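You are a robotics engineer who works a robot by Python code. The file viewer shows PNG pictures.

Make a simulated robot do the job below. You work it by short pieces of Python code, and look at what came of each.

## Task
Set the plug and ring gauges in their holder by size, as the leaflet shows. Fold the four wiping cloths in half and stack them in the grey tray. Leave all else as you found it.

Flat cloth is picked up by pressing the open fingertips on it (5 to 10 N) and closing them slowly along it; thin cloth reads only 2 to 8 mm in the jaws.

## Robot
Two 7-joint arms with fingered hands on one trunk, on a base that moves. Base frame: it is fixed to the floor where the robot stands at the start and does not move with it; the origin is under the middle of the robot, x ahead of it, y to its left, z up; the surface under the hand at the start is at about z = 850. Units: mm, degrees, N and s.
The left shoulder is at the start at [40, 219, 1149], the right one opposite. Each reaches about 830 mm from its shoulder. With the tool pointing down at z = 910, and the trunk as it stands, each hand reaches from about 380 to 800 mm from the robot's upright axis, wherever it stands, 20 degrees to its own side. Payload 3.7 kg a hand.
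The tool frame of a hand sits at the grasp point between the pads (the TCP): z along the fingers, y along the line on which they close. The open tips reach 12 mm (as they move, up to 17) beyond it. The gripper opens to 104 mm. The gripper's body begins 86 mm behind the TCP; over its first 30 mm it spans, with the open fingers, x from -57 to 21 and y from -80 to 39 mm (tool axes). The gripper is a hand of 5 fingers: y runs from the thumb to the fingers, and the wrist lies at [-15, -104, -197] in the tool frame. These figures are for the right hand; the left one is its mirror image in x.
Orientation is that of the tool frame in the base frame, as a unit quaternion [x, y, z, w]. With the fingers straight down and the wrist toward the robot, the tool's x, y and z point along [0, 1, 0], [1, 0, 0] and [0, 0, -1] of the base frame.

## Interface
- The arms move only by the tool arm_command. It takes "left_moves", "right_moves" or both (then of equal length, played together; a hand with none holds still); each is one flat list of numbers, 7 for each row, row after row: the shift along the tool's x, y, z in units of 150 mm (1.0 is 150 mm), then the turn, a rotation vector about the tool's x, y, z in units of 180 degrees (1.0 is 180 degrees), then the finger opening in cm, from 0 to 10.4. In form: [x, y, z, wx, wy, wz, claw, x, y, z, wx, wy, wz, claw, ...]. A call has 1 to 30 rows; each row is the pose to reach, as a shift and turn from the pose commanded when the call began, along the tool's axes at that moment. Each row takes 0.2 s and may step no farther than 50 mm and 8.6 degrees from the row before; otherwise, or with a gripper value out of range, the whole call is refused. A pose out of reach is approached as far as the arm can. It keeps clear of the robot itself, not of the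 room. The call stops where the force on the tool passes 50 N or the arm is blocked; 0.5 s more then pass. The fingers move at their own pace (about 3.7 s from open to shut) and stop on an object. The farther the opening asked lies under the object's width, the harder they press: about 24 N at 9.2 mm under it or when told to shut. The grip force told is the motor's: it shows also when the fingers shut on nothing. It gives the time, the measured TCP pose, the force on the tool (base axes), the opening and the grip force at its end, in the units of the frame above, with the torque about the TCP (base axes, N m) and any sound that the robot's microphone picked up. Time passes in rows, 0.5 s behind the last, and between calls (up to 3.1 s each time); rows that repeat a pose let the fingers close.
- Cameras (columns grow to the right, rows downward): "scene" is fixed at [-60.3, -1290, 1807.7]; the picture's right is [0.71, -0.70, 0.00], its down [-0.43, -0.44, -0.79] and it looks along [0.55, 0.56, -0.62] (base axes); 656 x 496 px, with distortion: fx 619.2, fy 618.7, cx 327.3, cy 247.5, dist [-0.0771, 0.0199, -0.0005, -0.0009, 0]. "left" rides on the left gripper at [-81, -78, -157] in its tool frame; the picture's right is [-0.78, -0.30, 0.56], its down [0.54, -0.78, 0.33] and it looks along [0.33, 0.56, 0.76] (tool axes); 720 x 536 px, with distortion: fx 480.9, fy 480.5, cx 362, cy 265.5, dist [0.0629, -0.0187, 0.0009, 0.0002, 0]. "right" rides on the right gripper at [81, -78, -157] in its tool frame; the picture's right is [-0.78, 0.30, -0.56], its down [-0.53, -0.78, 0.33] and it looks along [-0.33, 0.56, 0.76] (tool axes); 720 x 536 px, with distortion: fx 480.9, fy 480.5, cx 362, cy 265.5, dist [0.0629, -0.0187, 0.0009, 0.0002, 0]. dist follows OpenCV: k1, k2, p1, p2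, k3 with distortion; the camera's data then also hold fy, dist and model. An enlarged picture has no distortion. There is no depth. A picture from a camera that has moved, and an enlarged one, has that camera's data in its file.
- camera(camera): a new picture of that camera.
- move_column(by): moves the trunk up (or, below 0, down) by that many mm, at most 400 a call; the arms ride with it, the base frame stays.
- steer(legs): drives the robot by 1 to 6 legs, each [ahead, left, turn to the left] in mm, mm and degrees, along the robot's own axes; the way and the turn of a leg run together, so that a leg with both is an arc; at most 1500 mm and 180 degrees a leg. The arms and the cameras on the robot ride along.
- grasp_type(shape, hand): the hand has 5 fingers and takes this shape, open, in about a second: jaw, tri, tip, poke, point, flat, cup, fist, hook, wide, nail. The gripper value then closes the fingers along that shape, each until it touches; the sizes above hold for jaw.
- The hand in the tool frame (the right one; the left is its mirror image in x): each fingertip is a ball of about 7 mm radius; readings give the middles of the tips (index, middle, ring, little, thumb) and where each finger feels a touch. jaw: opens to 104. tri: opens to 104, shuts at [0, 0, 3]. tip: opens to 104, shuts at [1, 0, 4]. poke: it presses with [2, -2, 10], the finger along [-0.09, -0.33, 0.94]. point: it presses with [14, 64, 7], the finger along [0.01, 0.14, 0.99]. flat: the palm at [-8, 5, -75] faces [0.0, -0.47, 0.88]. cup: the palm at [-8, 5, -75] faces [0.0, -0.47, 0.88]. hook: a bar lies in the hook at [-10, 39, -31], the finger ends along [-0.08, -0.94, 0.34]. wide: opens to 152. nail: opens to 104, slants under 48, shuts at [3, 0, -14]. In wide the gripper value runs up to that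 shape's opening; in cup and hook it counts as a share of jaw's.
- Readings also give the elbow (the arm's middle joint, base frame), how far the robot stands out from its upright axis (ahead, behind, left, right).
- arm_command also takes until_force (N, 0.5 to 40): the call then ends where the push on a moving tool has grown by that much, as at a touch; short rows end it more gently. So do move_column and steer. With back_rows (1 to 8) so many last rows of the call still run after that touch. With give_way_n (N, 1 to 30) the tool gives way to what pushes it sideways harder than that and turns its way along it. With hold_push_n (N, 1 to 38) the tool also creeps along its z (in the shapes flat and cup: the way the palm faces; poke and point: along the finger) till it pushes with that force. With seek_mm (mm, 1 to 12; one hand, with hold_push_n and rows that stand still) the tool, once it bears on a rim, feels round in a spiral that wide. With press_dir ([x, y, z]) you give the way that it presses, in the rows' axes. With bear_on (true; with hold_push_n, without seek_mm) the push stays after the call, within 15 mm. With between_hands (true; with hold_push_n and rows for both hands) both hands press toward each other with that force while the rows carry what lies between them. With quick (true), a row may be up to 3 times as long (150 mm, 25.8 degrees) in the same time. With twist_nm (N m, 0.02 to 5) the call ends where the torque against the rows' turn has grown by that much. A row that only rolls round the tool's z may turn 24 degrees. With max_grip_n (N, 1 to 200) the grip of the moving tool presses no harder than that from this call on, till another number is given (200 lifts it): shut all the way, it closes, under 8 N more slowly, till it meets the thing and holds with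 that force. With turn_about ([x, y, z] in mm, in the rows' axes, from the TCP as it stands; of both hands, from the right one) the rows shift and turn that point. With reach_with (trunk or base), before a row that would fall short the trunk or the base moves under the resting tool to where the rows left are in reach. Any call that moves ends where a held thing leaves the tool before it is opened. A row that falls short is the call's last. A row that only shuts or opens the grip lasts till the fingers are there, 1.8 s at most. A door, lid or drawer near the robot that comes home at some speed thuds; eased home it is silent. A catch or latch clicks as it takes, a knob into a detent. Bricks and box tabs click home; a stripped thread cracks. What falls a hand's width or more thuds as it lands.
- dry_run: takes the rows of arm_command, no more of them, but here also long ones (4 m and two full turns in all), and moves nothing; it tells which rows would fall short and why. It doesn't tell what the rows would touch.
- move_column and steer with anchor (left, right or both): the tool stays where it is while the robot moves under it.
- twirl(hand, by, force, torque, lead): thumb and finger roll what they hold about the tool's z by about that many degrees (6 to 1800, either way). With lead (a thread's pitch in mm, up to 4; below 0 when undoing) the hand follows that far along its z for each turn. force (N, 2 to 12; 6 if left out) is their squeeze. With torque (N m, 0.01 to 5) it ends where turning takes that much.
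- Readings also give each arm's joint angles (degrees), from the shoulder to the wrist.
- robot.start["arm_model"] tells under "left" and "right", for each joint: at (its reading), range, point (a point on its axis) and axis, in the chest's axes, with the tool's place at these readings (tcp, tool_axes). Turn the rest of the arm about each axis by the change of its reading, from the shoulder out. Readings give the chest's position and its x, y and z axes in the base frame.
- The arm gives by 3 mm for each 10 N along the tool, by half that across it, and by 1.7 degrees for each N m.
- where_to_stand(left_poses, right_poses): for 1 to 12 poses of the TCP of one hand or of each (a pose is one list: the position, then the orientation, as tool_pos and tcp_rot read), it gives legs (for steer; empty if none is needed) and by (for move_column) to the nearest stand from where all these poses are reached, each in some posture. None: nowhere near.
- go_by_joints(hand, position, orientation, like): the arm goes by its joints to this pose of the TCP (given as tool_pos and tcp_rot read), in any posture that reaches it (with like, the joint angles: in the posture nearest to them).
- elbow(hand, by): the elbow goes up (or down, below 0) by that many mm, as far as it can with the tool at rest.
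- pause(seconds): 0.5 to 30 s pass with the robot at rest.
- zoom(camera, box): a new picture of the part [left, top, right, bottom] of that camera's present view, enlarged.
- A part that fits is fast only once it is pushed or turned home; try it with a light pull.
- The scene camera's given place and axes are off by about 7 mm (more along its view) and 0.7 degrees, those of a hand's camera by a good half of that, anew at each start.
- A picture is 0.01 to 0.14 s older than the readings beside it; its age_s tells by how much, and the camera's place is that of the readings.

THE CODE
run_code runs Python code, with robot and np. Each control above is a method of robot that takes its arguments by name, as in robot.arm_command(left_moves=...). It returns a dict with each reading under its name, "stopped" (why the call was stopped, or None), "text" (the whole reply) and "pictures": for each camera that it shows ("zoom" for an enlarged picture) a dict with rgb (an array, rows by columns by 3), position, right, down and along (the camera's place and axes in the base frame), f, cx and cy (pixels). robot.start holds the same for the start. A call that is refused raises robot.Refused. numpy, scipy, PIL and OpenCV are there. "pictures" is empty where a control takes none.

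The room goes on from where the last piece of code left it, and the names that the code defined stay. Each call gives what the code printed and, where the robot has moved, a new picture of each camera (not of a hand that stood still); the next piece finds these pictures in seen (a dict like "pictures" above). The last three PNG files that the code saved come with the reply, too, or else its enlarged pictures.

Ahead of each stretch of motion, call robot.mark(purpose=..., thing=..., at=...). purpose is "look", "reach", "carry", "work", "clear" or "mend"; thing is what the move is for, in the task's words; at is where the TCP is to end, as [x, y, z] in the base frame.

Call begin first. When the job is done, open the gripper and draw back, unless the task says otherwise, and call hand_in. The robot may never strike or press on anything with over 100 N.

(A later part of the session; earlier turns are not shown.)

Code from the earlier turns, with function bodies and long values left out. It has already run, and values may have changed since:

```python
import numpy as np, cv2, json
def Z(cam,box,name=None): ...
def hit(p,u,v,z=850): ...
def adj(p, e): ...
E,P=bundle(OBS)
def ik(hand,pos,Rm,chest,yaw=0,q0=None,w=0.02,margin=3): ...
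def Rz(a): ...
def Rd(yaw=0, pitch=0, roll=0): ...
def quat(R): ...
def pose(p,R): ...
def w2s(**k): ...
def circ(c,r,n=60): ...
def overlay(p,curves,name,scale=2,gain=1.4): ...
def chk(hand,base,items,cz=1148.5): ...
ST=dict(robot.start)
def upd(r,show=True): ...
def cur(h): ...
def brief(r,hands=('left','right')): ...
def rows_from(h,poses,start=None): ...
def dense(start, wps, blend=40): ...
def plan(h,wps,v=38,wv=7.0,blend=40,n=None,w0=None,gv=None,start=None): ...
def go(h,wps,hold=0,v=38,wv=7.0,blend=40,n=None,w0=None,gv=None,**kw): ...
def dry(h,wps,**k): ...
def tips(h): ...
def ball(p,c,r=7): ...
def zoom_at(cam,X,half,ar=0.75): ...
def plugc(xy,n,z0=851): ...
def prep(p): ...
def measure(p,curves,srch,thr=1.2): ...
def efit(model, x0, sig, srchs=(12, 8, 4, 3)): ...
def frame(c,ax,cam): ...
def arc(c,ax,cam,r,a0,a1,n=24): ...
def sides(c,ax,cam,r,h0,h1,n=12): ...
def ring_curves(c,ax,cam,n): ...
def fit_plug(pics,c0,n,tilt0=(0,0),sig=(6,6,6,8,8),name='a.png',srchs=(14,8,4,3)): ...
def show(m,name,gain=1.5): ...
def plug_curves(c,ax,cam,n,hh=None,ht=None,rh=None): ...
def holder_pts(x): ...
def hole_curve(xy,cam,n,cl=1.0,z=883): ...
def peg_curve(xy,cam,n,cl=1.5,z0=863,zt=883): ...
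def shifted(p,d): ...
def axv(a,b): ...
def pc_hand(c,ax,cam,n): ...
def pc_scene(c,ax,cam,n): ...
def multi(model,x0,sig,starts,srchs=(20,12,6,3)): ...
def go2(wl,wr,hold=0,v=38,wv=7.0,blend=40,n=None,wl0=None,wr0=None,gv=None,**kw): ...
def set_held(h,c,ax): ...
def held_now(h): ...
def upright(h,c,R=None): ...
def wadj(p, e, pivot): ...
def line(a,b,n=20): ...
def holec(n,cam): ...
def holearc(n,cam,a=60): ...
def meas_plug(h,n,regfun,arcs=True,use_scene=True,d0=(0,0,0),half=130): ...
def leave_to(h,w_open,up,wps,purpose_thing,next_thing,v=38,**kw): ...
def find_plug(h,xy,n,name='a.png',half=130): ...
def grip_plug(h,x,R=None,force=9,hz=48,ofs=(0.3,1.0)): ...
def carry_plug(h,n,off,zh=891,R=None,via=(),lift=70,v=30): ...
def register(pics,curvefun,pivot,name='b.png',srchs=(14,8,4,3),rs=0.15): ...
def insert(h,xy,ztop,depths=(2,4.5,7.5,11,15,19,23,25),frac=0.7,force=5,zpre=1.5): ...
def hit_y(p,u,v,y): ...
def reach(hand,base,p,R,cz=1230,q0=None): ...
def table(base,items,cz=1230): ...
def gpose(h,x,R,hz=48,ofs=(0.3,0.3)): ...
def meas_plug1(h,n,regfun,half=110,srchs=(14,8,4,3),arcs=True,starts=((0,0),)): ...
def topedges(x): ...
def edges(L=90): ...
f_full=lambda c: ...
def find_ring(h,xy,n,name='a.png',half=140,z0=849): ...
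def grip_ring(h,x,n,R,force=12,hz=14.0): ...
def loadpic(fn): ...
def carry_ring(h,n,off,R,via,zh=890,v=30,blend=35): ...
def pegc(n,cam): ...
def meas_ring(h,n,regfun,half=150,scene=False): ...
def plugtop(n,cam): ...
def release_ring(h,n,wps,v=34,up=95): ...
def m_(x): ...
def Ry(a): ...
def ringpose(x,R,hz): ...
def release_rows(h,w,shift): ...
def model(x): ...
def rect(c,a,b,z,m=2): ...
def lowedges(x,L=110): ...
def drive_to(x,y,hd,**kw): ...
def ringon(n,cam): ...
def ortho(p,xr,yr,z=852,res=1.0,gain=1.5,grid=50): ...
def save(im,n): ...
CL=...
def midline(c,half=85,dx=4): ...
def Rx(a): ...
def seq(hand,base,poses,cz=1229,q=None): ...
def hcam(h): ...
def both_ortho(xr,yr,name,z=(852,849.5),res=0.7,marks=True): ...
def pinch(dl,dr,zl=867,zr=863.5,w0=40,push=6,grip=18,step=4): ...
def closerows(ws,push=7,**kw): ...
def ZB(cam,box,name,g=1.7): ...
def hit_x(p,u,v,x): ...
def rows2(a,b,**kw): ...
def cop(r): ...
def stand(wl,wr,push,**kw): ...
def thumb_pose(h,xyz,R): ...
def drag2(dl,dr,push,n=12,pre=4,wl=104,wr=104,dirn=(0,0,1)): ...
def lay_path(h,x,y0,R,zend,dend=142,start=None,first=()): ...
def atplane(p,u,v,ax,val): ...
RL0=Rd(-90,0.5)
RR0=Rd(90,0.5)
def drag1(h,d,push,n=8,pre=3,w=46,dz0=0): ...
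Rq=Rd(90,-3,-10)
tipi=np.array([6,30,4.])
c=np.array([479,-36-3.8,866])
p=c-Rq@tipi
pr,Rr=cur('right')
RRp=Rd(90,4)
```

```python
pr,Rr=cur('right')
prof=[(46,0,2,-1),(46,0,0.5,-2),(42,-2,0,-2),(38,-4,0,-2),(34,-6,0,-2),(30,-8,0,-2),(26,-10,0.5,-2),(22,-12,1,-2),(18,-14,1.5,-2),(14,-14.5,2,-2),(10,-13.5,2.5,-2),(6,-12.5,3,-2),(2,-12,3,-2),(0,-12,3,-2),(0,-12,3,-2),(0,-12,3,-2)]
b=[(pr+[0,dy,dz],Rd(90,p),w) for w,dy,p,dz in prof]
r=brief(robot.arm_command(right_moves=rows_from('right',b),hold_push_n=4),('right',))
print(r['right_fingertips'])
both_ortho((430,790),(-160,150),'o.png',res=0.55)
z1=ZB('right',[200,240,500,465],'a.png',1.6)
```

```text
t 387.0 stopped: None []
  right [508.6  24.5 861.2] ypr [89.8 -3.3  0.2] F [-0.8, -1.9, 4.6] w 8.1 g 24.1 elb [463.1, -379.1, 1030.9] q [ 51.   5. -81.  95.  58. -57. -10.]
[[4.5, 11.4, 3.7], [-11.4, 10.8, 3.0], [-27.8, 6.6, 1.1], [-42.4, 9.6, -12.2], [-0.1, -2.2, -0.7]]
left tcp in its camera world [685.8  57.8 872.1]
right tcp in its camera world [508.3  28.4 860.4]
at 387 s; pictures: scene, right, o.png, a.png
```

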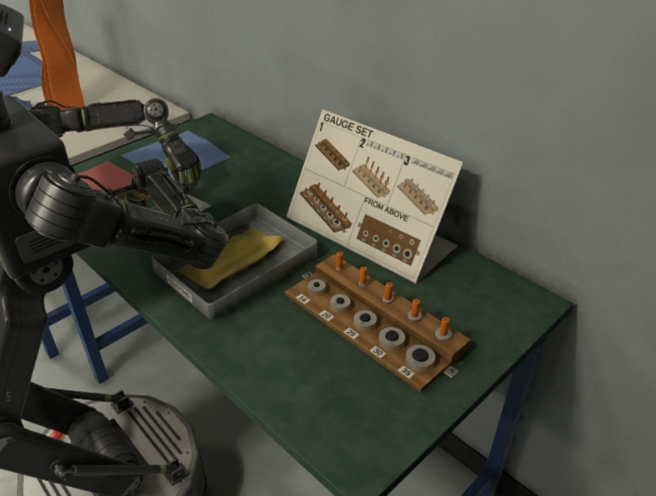

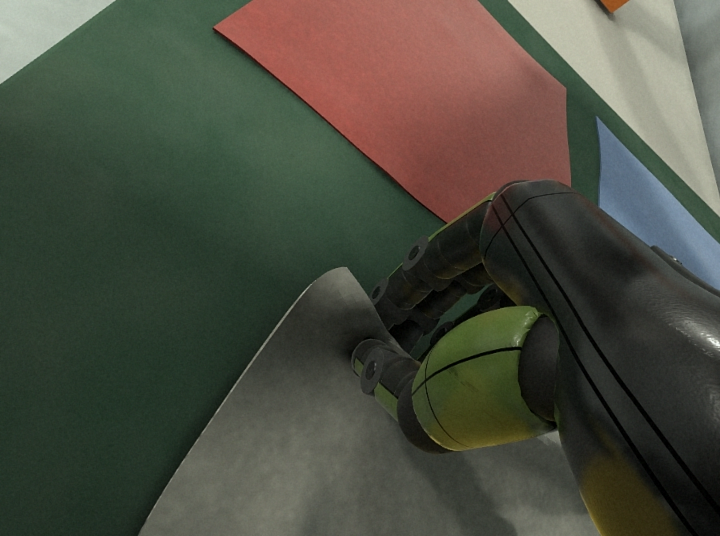

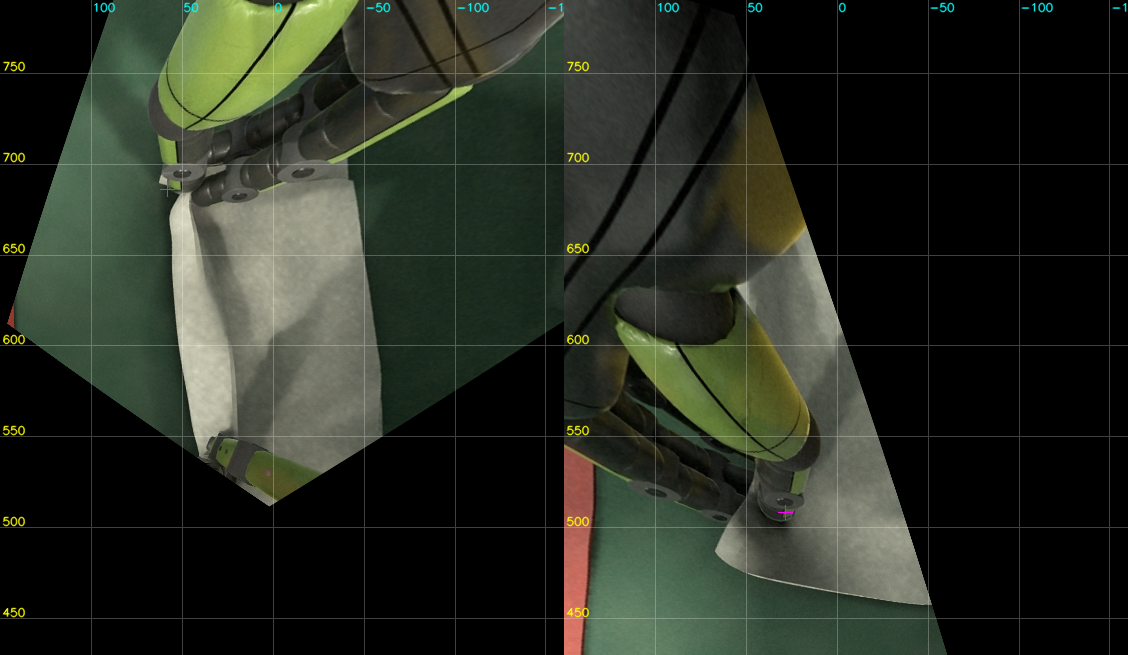

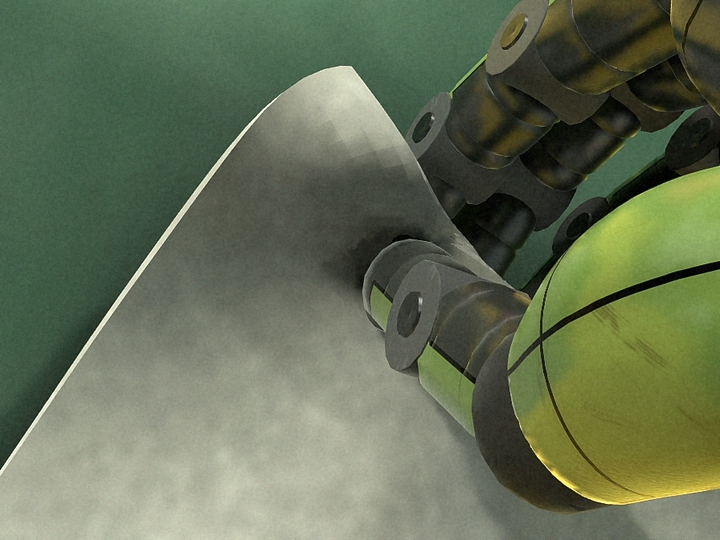

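```python
robot.mark(purpose='carry',thing='white wiping cloth',at=[700,-115,1020])
pl,_=cur('left');pr,_=cur('right')
wl=[(pl+[0,-4,12],RL0,0),([693,8,945],RL0,0),([698,-55,1012],RL0,0),([700,-115,1020],RL0,0)]
wr=[(pr+[0,0,20],Rd(90,2),0),([513.5,-12,945],RR0,0),([518,-68,1012],RR0,0),([520,-127,1020],RR0,0)]
N=20
a=plan('left',wl,16,7,30,N);b=plan('right',wr,16,7,30,N)
print(np.round([np.linalg.norm(x[0]-y[0]) for x,y in zip(a,b)],1))
r=rows2(a,b)
print(r['left_fingertips'],r['right_fingertips'])
z1=ZB('right',[150,250,530,536],'a.png',2.0)
z3=ZB('left',[300,140,720,520],'c.png',1.8)
z2=ZB('scene',[130,130,270,235],'b.png',2.0)
```

```text
[183.  182.5 182.1 181.7 181.4 181.1 180.9 180.7 180.6 180.5 180.5 180.5
 180.5 180.5 180.4 180.4 180.4 180.4 180.4 180.4]
t 392.1 stopped: None []
  left [ 700.4 -115.7 1019.7] ypr [-89.8  -0.7  -0.2] F [-0.6, 0.0, -0.3] w 2.2 g 23.9 elb [519.0, 196.1, 1134.8] q [ 69.  27. -58.  83.  91. -78. -38.]
  right [ 519.8 -127.2 1017.6] ypr [90.1 -0.3 -0. ] F [0.5, 0.0, -0.2] w 5.3 g 23.8 elb [472.9, -499.1, 1107.9] q [ 64.  27. -64. 120.  80. -76.  -8.]
[[-8.7, 12.2, 5.7], [10.2, 6.8, 2.1], [26.7, 5.0, -0.1], [42.2, 5.7, -12.2], [-1.9, 0.8, 0.0]] [[5.3, 11.9, 3.5], [-11.1, 10.1, 4.5], [-28.3, 4.4, 1.1], [-43.8, 6.1, -12.0], [0.6, -2.4, -0.3]]
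at 393 s; pictures: scene, right, left, a.png, c.png, b.png
```

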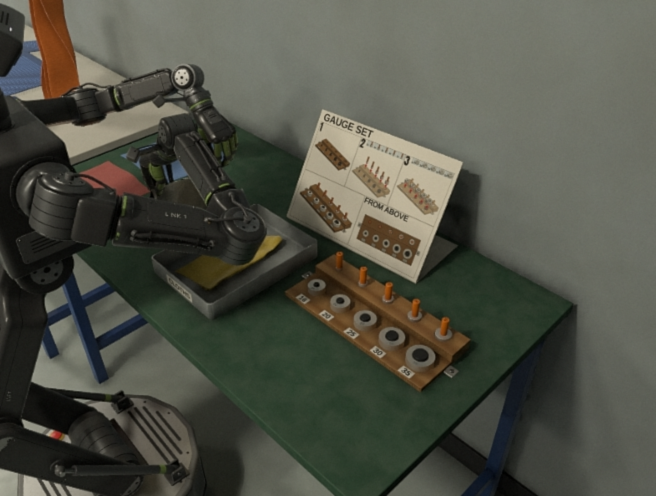

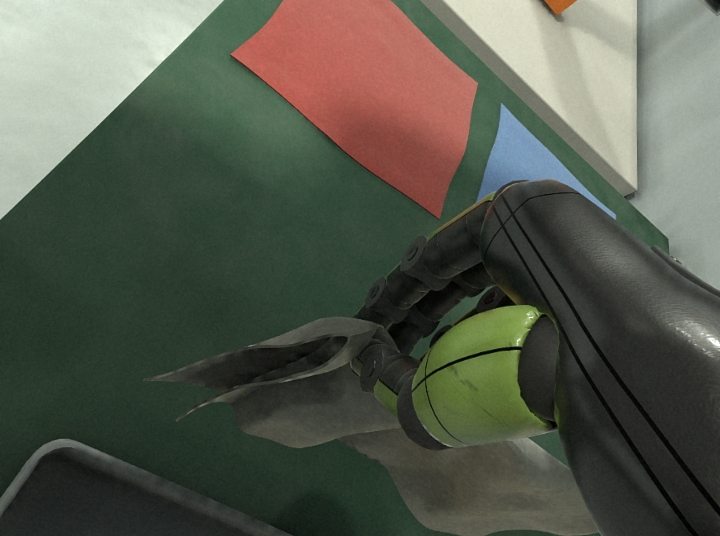

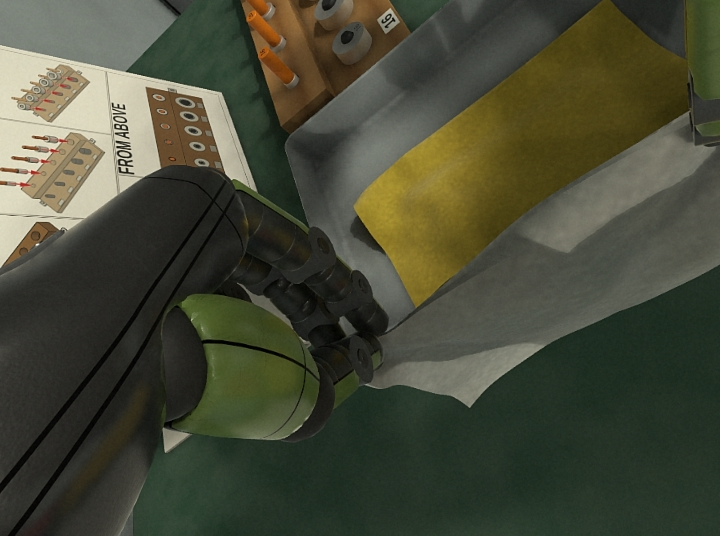

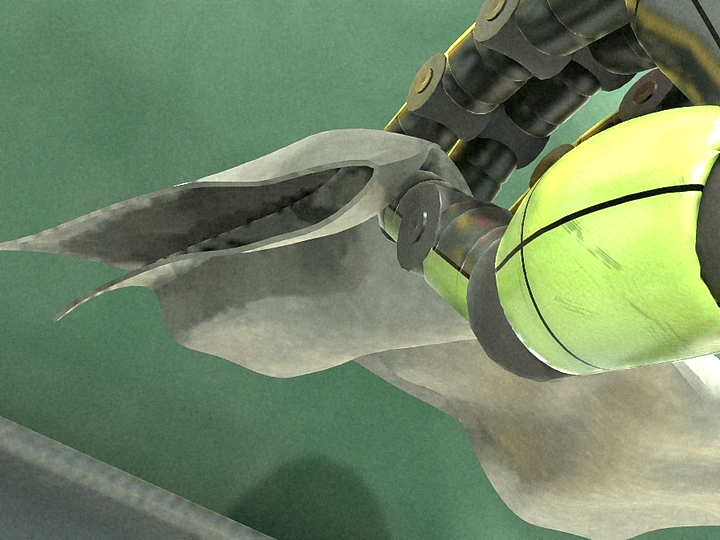

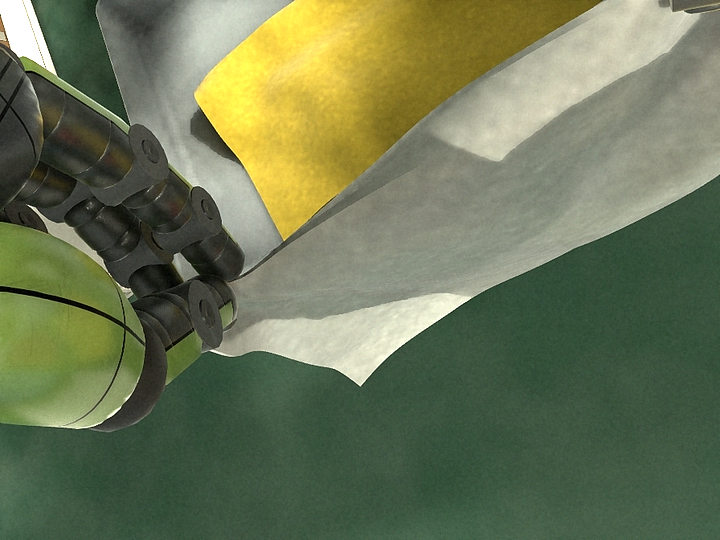

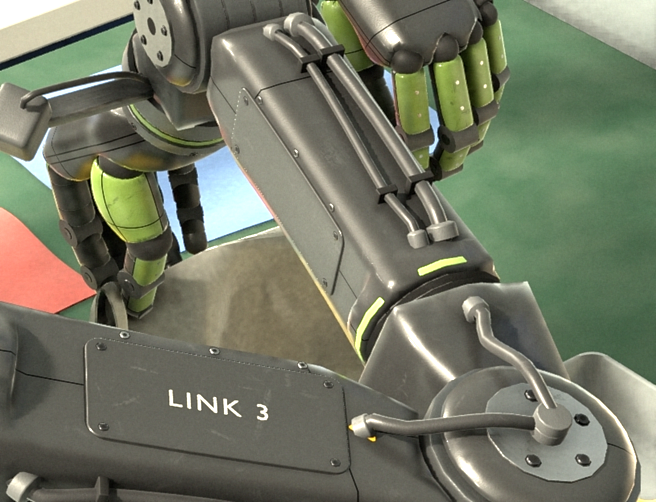

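```python
robot.mark(purpose='carry',thing='white wiping cloth',at=[700,-320,880])
def lay2(x,y0,R,zend,dend):
    pts=[(-45,992),(0,976),(50,958+(zend-872)*.3),(92,934+(zend-872)*.6),(dend-14,903+(zend-872)),(dend,zend)]
    return [([x,y0-d,z],R,0) for d,z in pts]
wl=lay2(700,-179,RL0,880,140);wr=lay2(520.5,-191,RR0,877,132)
N=max(len(plan('left',wl,16,7,25)),len(plan('right',wr,16,7,25)))
a=plan('left',wl,16,7,25,N);b=plan('right',wr,16,7,25,N)
t=robot.dry_run(left_moves=rows_from('left',a),right_moves=rows_from('right',b))['text'];print(N,t)
if t.startswith('every row'):
    r=rows2(a,b)
    both_ortho((420,790),(-450,-150),'o.png',z=(860,857.5))
    z2=ZB('scene',[160,190,330,320],'b.png',1.8)
```

```text
19 every row is in reach
left fingertips at the last pose, as now bent (base frame): [[692.0, -330.0, 875.0], [710.0, -325.0, 878.0], [727.0, -322.0, 880.0], [742.0, -324.0, 892.0], [698.0, -319.0, 880.0]]
right fingertips at the last pose, as now bent (base frame): [[516.0, -311.0, 873.0], [532.0, -313.0, 873.0], [549.0, -318.0, 876.0], [564.0, -317.0, 889.0], [520.0, -325.0, 877.0]]
t 397.6 stopped: None []
  left [ 699.8 -319.2  879.9] ypr [-90.3  -0.3   0.5] F [-0.2, 0.0, 0.0] w 1.7 g 24.1 elb [526.9, 13.9, 1118.0] q [ 68.  -6. -80.  46.  92. -55. -46.]
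  right [ 521.1 -323.2  877.5] ypr [90.2 -0.6 -0.1] F [0.3, -0.1, 0.2] w 5.3 g 23.8 elb [321.0, -627.9, 1103.6] q [ 40.  60. -60. 115.  91. -60. -52.]
left tcp in its camera world [ 697.1 -319.2  878.7]
right tcp in its camera world [ 520.8 -319.4  876.5]
at 398 s; pictures: scene, right, left, o.png, b.png
```

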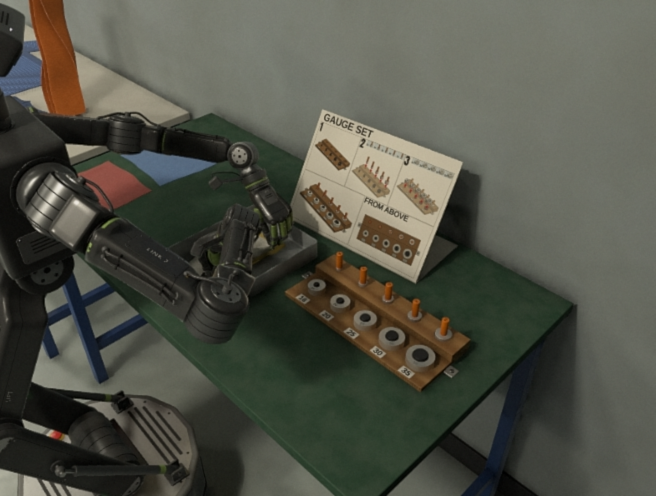

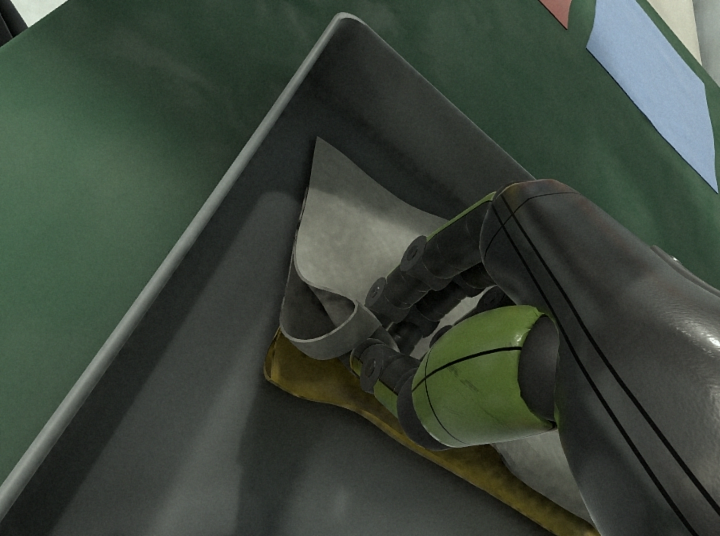

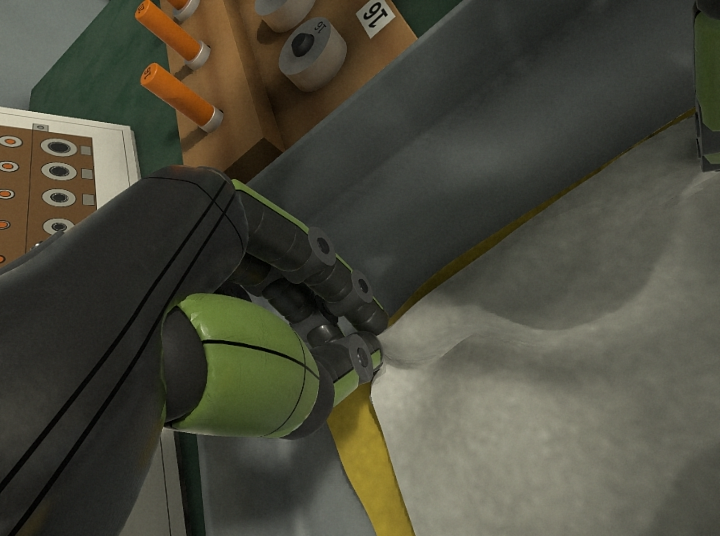

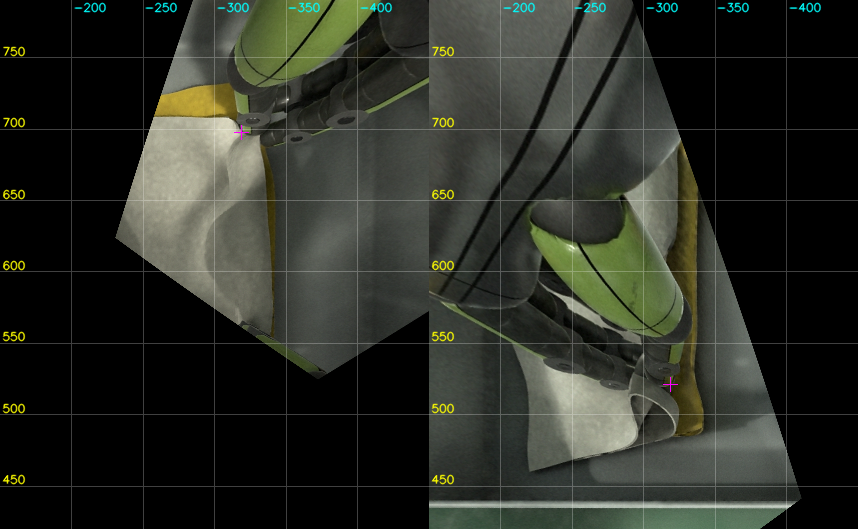

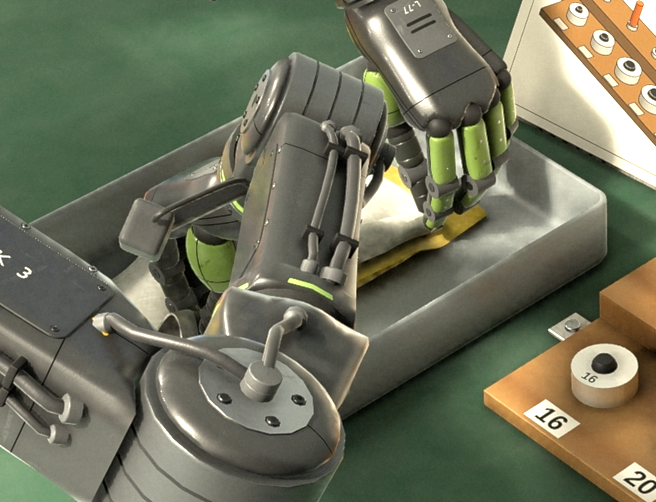

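```python
robot.mark(purpose='clear',thing='white wiping cloth',at=[700,-352,965])
pl,Rl=cur('left');pr,Rr=cur('right')
prof=[(0,0,12),(1,0,22),(4,0,28),(10,0,30),(17,0,30),(25,0,30),(32,1,30),(36,6,32),(38,20,38),(38,45,46),(36,72,54),(32,90,60)]
a=[(pl+np.array([0,-d*0.85,z]),RL0,w) for d,z,w in prof];b=[(pr+np.array([0,-d*1.05,z+1]),RR0,w) for d,z,w in prof]
r=rows2(a,b)
both_ortho((420,790),(-450,-150),'o.png',z=(862,859.5))
z1=ZB('right',[180,140,580,440],'a.png',1.7)
```

```text
t 400.9 stopped: None []
  left [ 700.2 -345.3  969.7] ypr [-89.8  -0.7  -0.1] F [0.1, 0.1, -0.6] w 58.5 g 0.0 elb [540.0, 2.0, 1175.1] q [ 79.  -8. -82.  48.  98. -58. -38.]
  right [ 520.7 -356.6  967.6] ypr [89.7 -0.7 -0.1] F [0.1, -0.5, -0.4] w 57.4 g 0.0 elb [308.1, -649.9, 1149.0] q [ 48.  68. -54. 120. 104. -68. -50.]
left tcp in its camera world [ 697.5 -345.3  968.5]
right tcp in its camera world [ 520.4 -352.8  966.6]
at 401 s; pictures: scene, right, left, o.png, a.png
```

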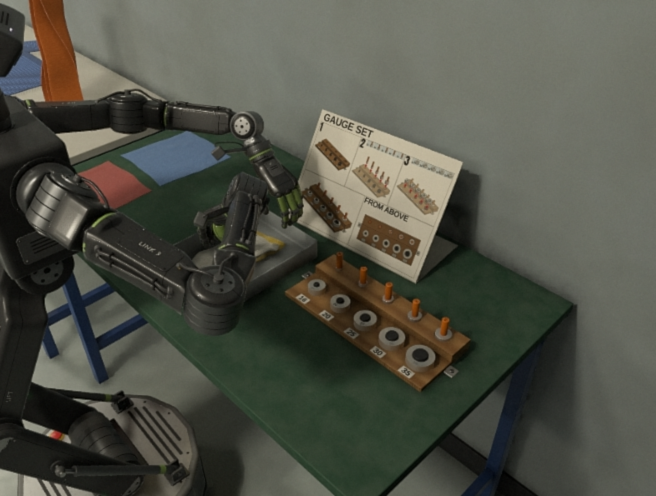

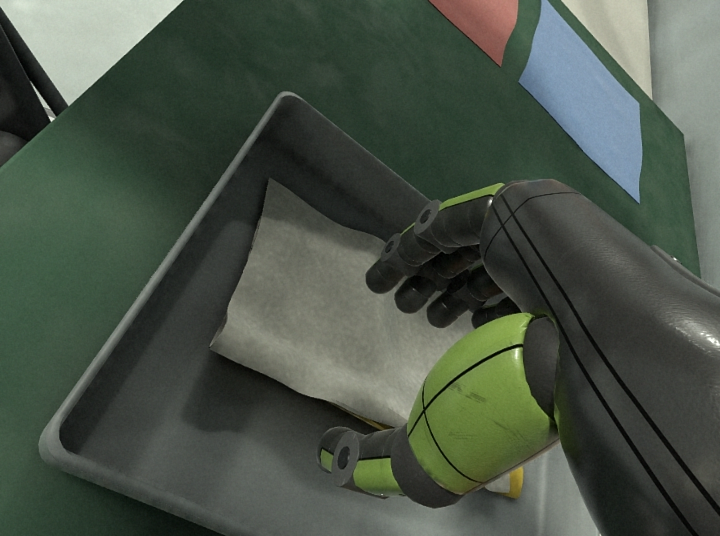

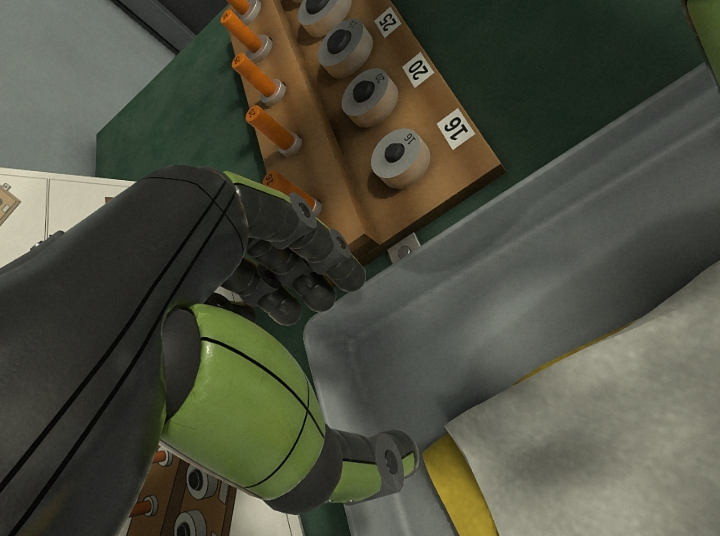

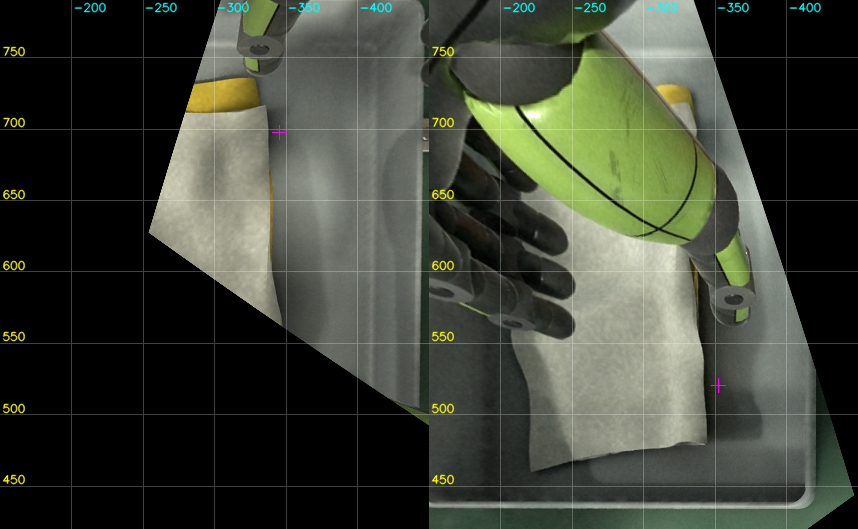

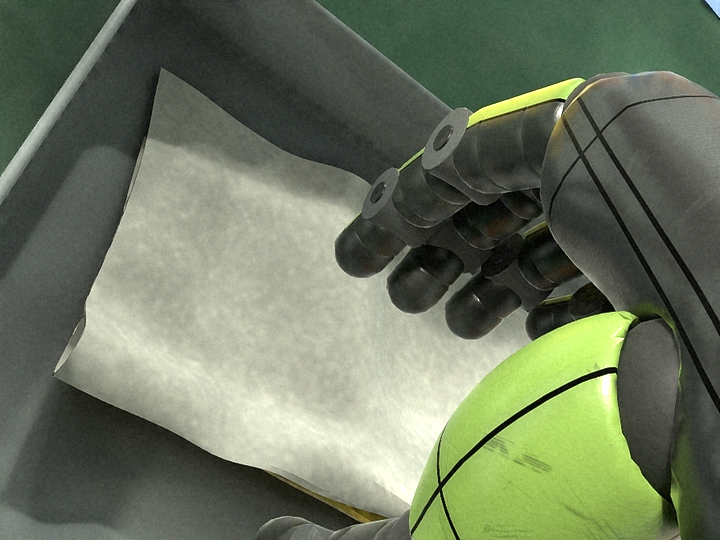

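```python
zr=adj(Z('right',[400,0,680,210]),E['r'])
sc=adj(robot.camera(camera='scene')['pictures']['scene'],E['s'])
zs=adj(Z('scene',[70,110,240,238]),E['s'])
save(np.clip(zs['rgb']*1.7,0,255).astype(np.uint8),'b.png')
save(np.clip(zr['rgb']*1.2,0,255).astype(np.uint8),'a.png')
save(np.concatenate([ortho(zs,(350,960),(110,420),852,0.8,gain=1.6),ortho(zr,(350,960),(110,420),849.5,0.8,gain=1.1)],1),'o.png')
print([hit(sc,70,115,z).round(0) for z in (750,850,900)],[hit(sc,85,110,z).round(0) for z in (750,850,900)])
```

```text
[array([ 781., 1017.,  750.]), array([701., 799., 850.]), array([661., 690., 900.])] [array([ 845., 1015.,  750.]), array([759., 797., 850.]), array([716., 688., 900.])]
at 401 s; pictures: b.png, a.png, o.png
```

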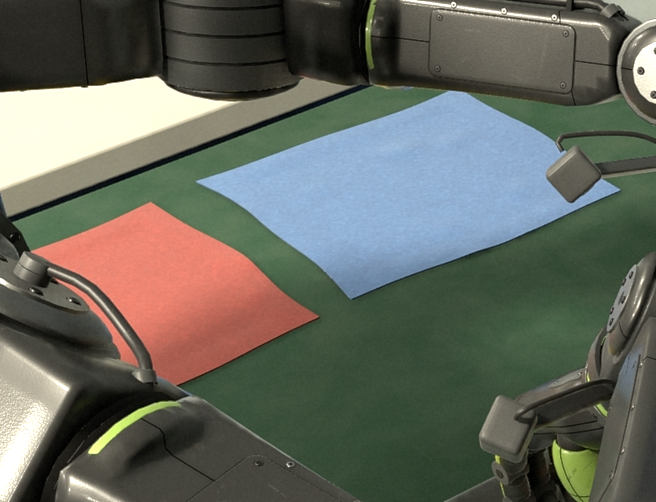

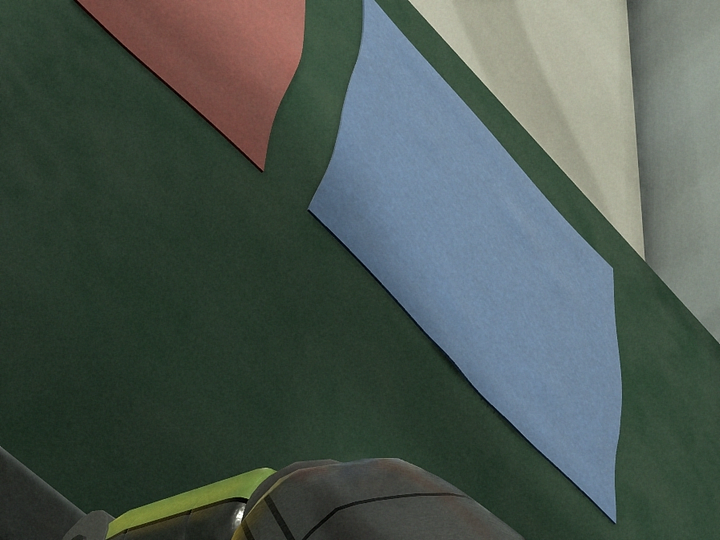

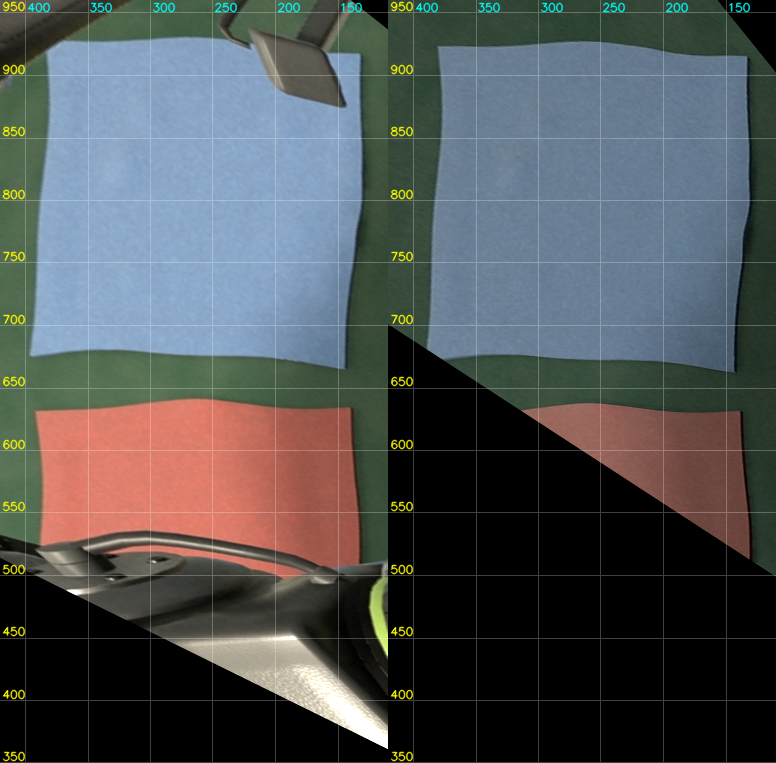

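```python
f,n,a_=midline(CL['red']);print(f,n,a_)
PL=np.array([594,263+7.]);PR=np.array([424,264-2.5])
RL=Rd(-90,1.3);RR=Rd(90,1.3)
for base,cz in [((95,205,0),1229),((80,215,0),1229),((100,180,0),1229),((90,170,4),1229)]:
    print(base,cz,'leg',np.hypot(380-base[0],380-base[1]).round(0))
    seq('left',base,[('low',[*PL,866],RL),('up',[*PL,1034],RL)],cz,q=np.array([59,15,-70,74,84,-61,-43.]))
    seq('right',base,[('low',[*PR,866],RR),('up',[*PR,1034],RR)],cz,q=np.array([45,25,-64,115,70,-69,-20.]))
print(cur('left')[0],cur('right')[0],ST['robot x, y, heading'])
```

```text
[596.2 265.6] [426.3 265.9] -0.11390796029311338
(95, 205, 0) 1229 leg 334.0
   left low err 0.0 [ 56.  29. -66.  77.  91. -65. -55.] [ 380.  562. 1076.]
   left up err 0.0 [ 71.  31. -61.  86.  97. -78. -41.] [ 406.  576. 1149.]
   right low err 0.0 [ 41.  23. -68. 110.  59. -66. -18.] [ 341. -120. 1012.]
   right up err 0.0 [ 60.  19. -58. 119.  74. -82.  -3.] [ 406. -102. 1086.]
(80, 215, 0) 1229 leg 342.0
   left low err 0.0 [ 57.  25. -66.  72.  91. -65. -57.] [ 375.  555. 1077.]
   left up err 0.0 [ 72.  28. -61.  81.  97. -78. -43.] [ 400.  570. 1151.]
   right low err 0.0 [ 42.  24. -67. 108.  62. -65. -21.] [ 328. -116. 1017.]
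   right up err 0.0 [ 60.  21. -58. 117.  77. -81.  -6.] [ 390. -102. 1091.]
(100, 180, 0) 1229 leg 344.0
   left low err 0.0 [ 55.  32. -65.  79.  92. -65. -57.] [ 375.  556. 1077.]
   left up err 0.0 [ 71.  35. -60.  88.  99. -79. -42.] [ 400.  569. 1149.]
   right low err 0.0 [ 42.  19. -69. 108.  57. -66. -16.] [ 352. -122. 1007.]
   right up err 0.0 [ 60.  15. -59. 117.  71. -83.  -1.] [ 416. -101. 1082.]
(90, 170, 4) 1229 leg 358.0
   left low err 0.0 [ 57.  26. -65.  71.  93. -68. -62.] [ 360.  533. 1078.]
   left up err 0.0 [ 72.  29. -61.  80.  99. -81. -47.] [ 383.  549. 1151.]
   right low err 0.0 [ 41.  21. -68. 108.  56. -66. -14.] [ 360. -125. 1008.]
   right up err 0.0 [ 59.  17. -58. 117.  71. -83.   1.] [ 423. -102. 1083.]
[ 700.2 -345.3  969.7] [ 520.7 -356.6  967.6] [186.1, -136.6, -2.8]
at 401 s; pictures: none, as the robot has not moved
```

```python
robot.mark(purpose='reach',thing='red wiping cloth',at=[float(PL[0]),float(PL[1]),897])
r=drive_to(85,200,0)
zL=hcam('left')
wl=[([596,190,950],RL,36),([*PL,897],RL,30)];wr=[([423,180,950],RR,36),([*PR,897],RR,30)]
r=go2(wl,wr,v=38,blend=60,wl0=60,wr0=60)
r=robot.pause(seconds=0.5) if False else r
both_ortho((350,670),(110,420),'o.png')
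save(ortho(zL,(420,790),(-450,-150),862,0.7,gain=1.4),'a.png')
z2=ZB('scene',[145,195,325,325],'b.png',1.8)
```

```text
t 403.6 stopped: None []
  left [608.3  14.8 970.7] ypr [-87.1  -0.6  -0.2] F [-0.3, 0.0, -0.3] w 58.8 g 0.0 elb [432.2, 352.0, 1176.0] q [ 79.  -8. -82.  47.  99. -58. -38.]
  right [429.2  -4.8 968.2] ypr [92.5 -0.6 -0.1] F [0.2, 0.1, -0.4] w 57.4 g 0.1 elb [231.0, -308.9, 1150.0] q [ 48.  68. -54. 120. 104. -68. -50.]
base [82.8, 200.1, -0.6] [88.6, 197.3, 1229.3]
t 406.8 stopped: None []
  left [594.5 269.3 896.7] ypr [-89.9  -1.4   0.2] F [0.3, -0.3, 0.1] w 29.4 g 0.0 elb [386.0, 570.0, 1127.0] q [ 68.  32. -79.  78. 102. -59. -55.]
  right [424.8 260.1 897.3] ypr [90.2 -1.1 -0.2] F [0.5, 0.0, -0.2] w 31.1 g 0.0 elb [357.9, -126.1, 1040.9] q [ 50.  23. -71. 110.  64. -65. -14.]
left tcp in its camera world [591.8 269.3 895.5]
right tcp in its camera world [424.5 263.9 896.4]
at 407 s; pictures: scene, right, left, o.png, a.png, b.png
```

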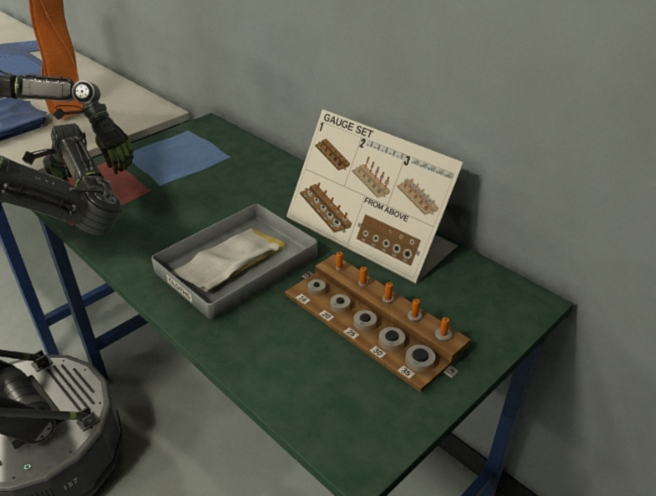

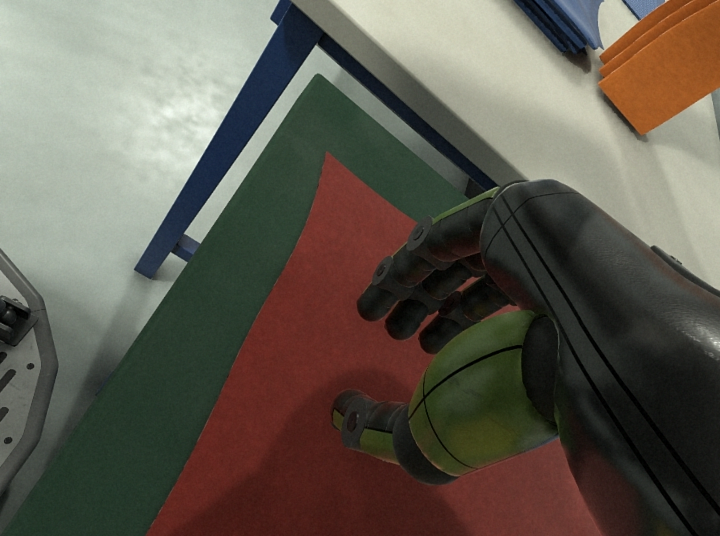

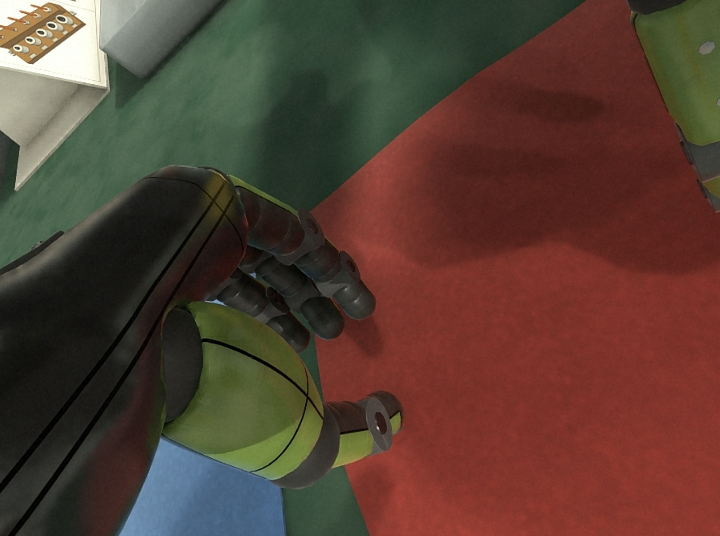

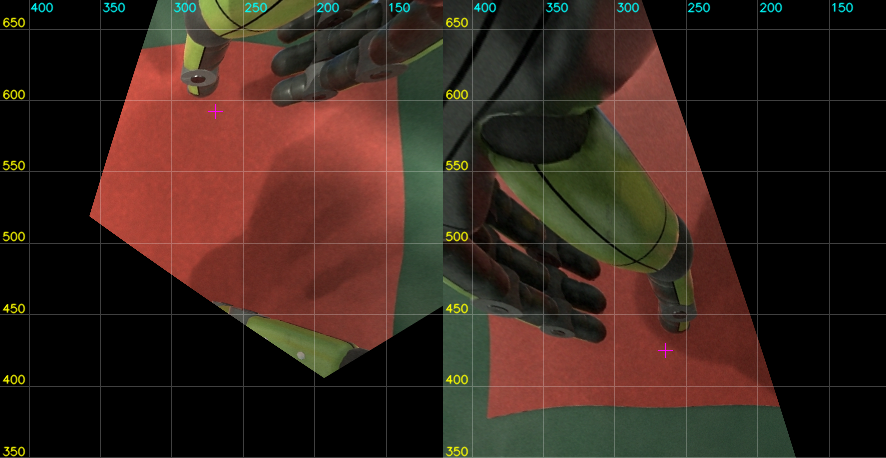

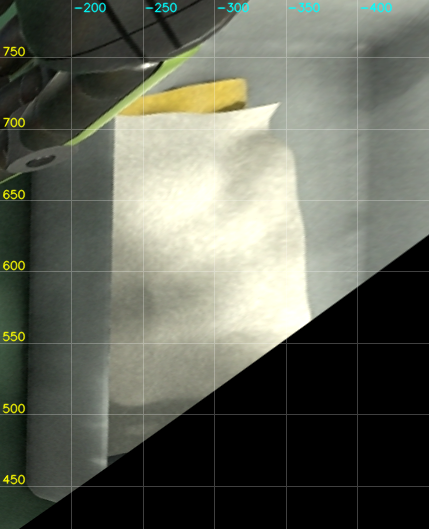

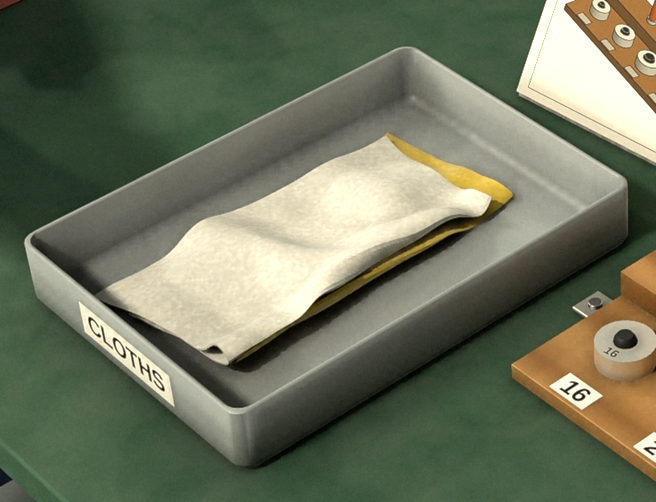

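```python
M0={h:np.array(ST[h+'_moment']) for h in ('left','right')};print(M0)
PL=np.array([594,267.5]);PR=np.array([424,260.])
robot.mark(purpose='reach',thing='red wiping cloth',at=[float(PL[0]),float(PL[1]),864])
r=go2([([*PL,865],RL,30)],[([*PR,864.5],RR,30)],v=14)
M0={h:np.array(ST[h+'_moment']) for h in ('left','right')};print(M0)
robot.mark(purpose='work',thing='red wiping cloth',at=[float(PL[0]),float(PL[1]),862])
r=stand([30]*5,[30]*5,7,max_grip_n=200)
cop(r);print(r['left_moment'],r['right_moment'],r.get('left_touch'),r.get('right_touch'))
```

```text
{'left': array([-0.,  0.,  0.]), 'right': array([0. , 0.1, 0. ])}
t 408.2 stopped: None []
  left [594.  267.6 864.5] ypr [-90.   -1.   -0.3] F [-0.2, -0.2, -0.3] w 29.4 g 0.0 elb [385.0, 559.9, 1110.9] q [ 65.  30. -79.  74. 102. -58. -58.]
  right [424.2 260.5 864.4] ypr [89.7 -1.5  0.2] F [0.4, -0.1, -0.1] w 31.1 g 0.2 elb [348.0, -128.1, 1031.0] q [ 47.  23. -74. 107.  62. -61. -16.]
{'left': array([-0.1, -0.1,  0. ]), 'right': array([0. , 0.1, 0. ])}
t 409.7 stopped: None []
  left [594.4 267.4 863.1] ypr [-89.9  -0.8  -0.1] F [-0.4, 1.4, 6.1] w 32.5 g 8.0 elb [385.1, 557.9, 1110.9] q [ 64.  30. -79.  74. 101. -58. -58.]
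  right [424.3 261.  863. ] ypr [89.7 -1.3  0.1] F [0.0, -1.2, 8.2] w 31.6 g 0.1 elb [349.0, -126.8, 1031.0] q [ 47.  23. -74. 107.  62. -61. -16.]
left Fz 5.6 centre of pressure in tool x,y [ -4. -30.] tips [[-6.7, 22.1, 3.9], [10.2, 22.3, 3.9], [-1.1, -22.5, 1.7]]
right Fz 6.5 centre of pressure in tool x,y [ -5. -37.] tips [[5.5, 21.7, 4.2], [-10.2, 21.7, 3.8], [1.0, -23.3, 3.1]]
[0.1, -0.03, 0.04] [-0.23, 0.03, 0.0] None None
at 410 s; pictures: scene, right, left
```

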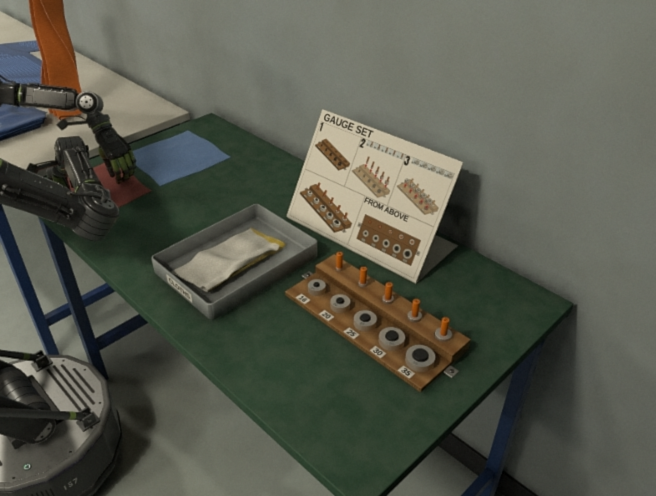

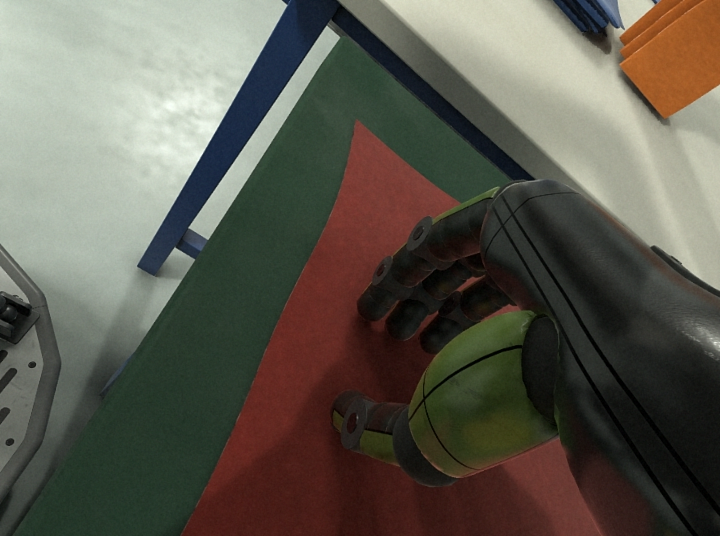

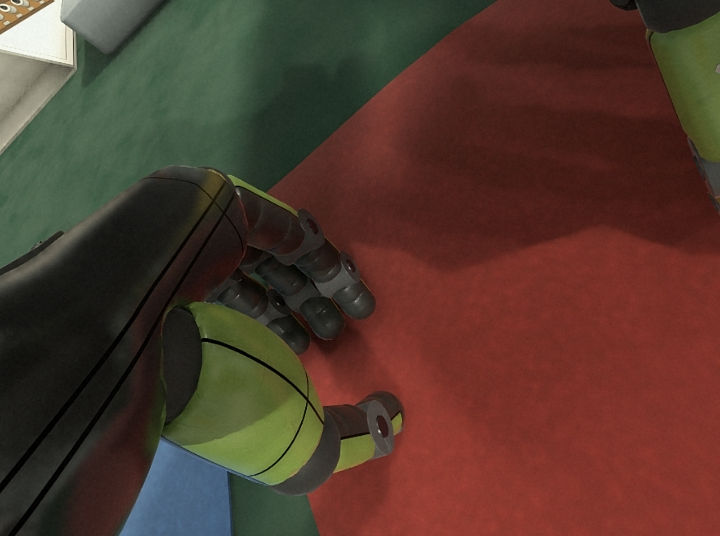

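```python
pl,_=cur('left');pr,_=cur('right')
def press2(pitl,pitr,wl,wr,push=7,yl=-90,yr=90):
    pl,_=cur('left');pr,_=cur('right')
    a=[(pl+[0,0,-0.5],Rd(yl,p),w) for p,w in zip(pitl,wl)];b=[(pr+[0,0,-0.5],Rd(yr,p),w) for p,w in zip(pitr,wr)]
    return rows2(a,b,hold_push_n=push)
r=press2([0,-0.8,-0.8,-0.8,-0.8],[0.2,-0.8,-0.8,-0.8,-0.8],[30]*5,[30]*5)
cop(r);print(r['left_moment'],r['right_moment'],r.get('left_touch'),r.get('right_touch'))
```

```text
t 410.4 stopped: stopped in row 2 (left hand): the held thing left the tool; the commanded pose is now the measured one []
  left [594.8 266.9 863.6] ypr [-89.9  -0.7  -0.2] F [-0.6, -0.5, 3.3] w 28.6 g 0.0 elb [385.0, 558.9, 1110.9] q [ 65.  30. -79.  74. 101. -58. -58.]
  right [424.5 260.8 864.2] ypr [89.7 -1.1  0.2] F [0.6, 0.2, 0.8] w 28.0 g 0.1 elb [349.1, -125.9, 1031.9] q [ 48.  23. -74. 107.  62. -61. -16.]
left Fz 3.3 centre of pressure in tool x,y [-18.  12.] tips [[-6.6, 20.9, 4.4], [10.2, 22.3, 3.9], [-1.2, -22.6, 3.1]]
right Fz 0.8 centre of pressure in tool x,y [ 12. -63.] tips [[5.5, 21.7, 4.2], [-10.2, 21.7, 3.8], [0.2, -22.0, 4.3]]
[-0.11, 0.01, 0.04] [-0.04, 0.07, 0.03] None None
at 410 s; pictures: scene, right, left
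```

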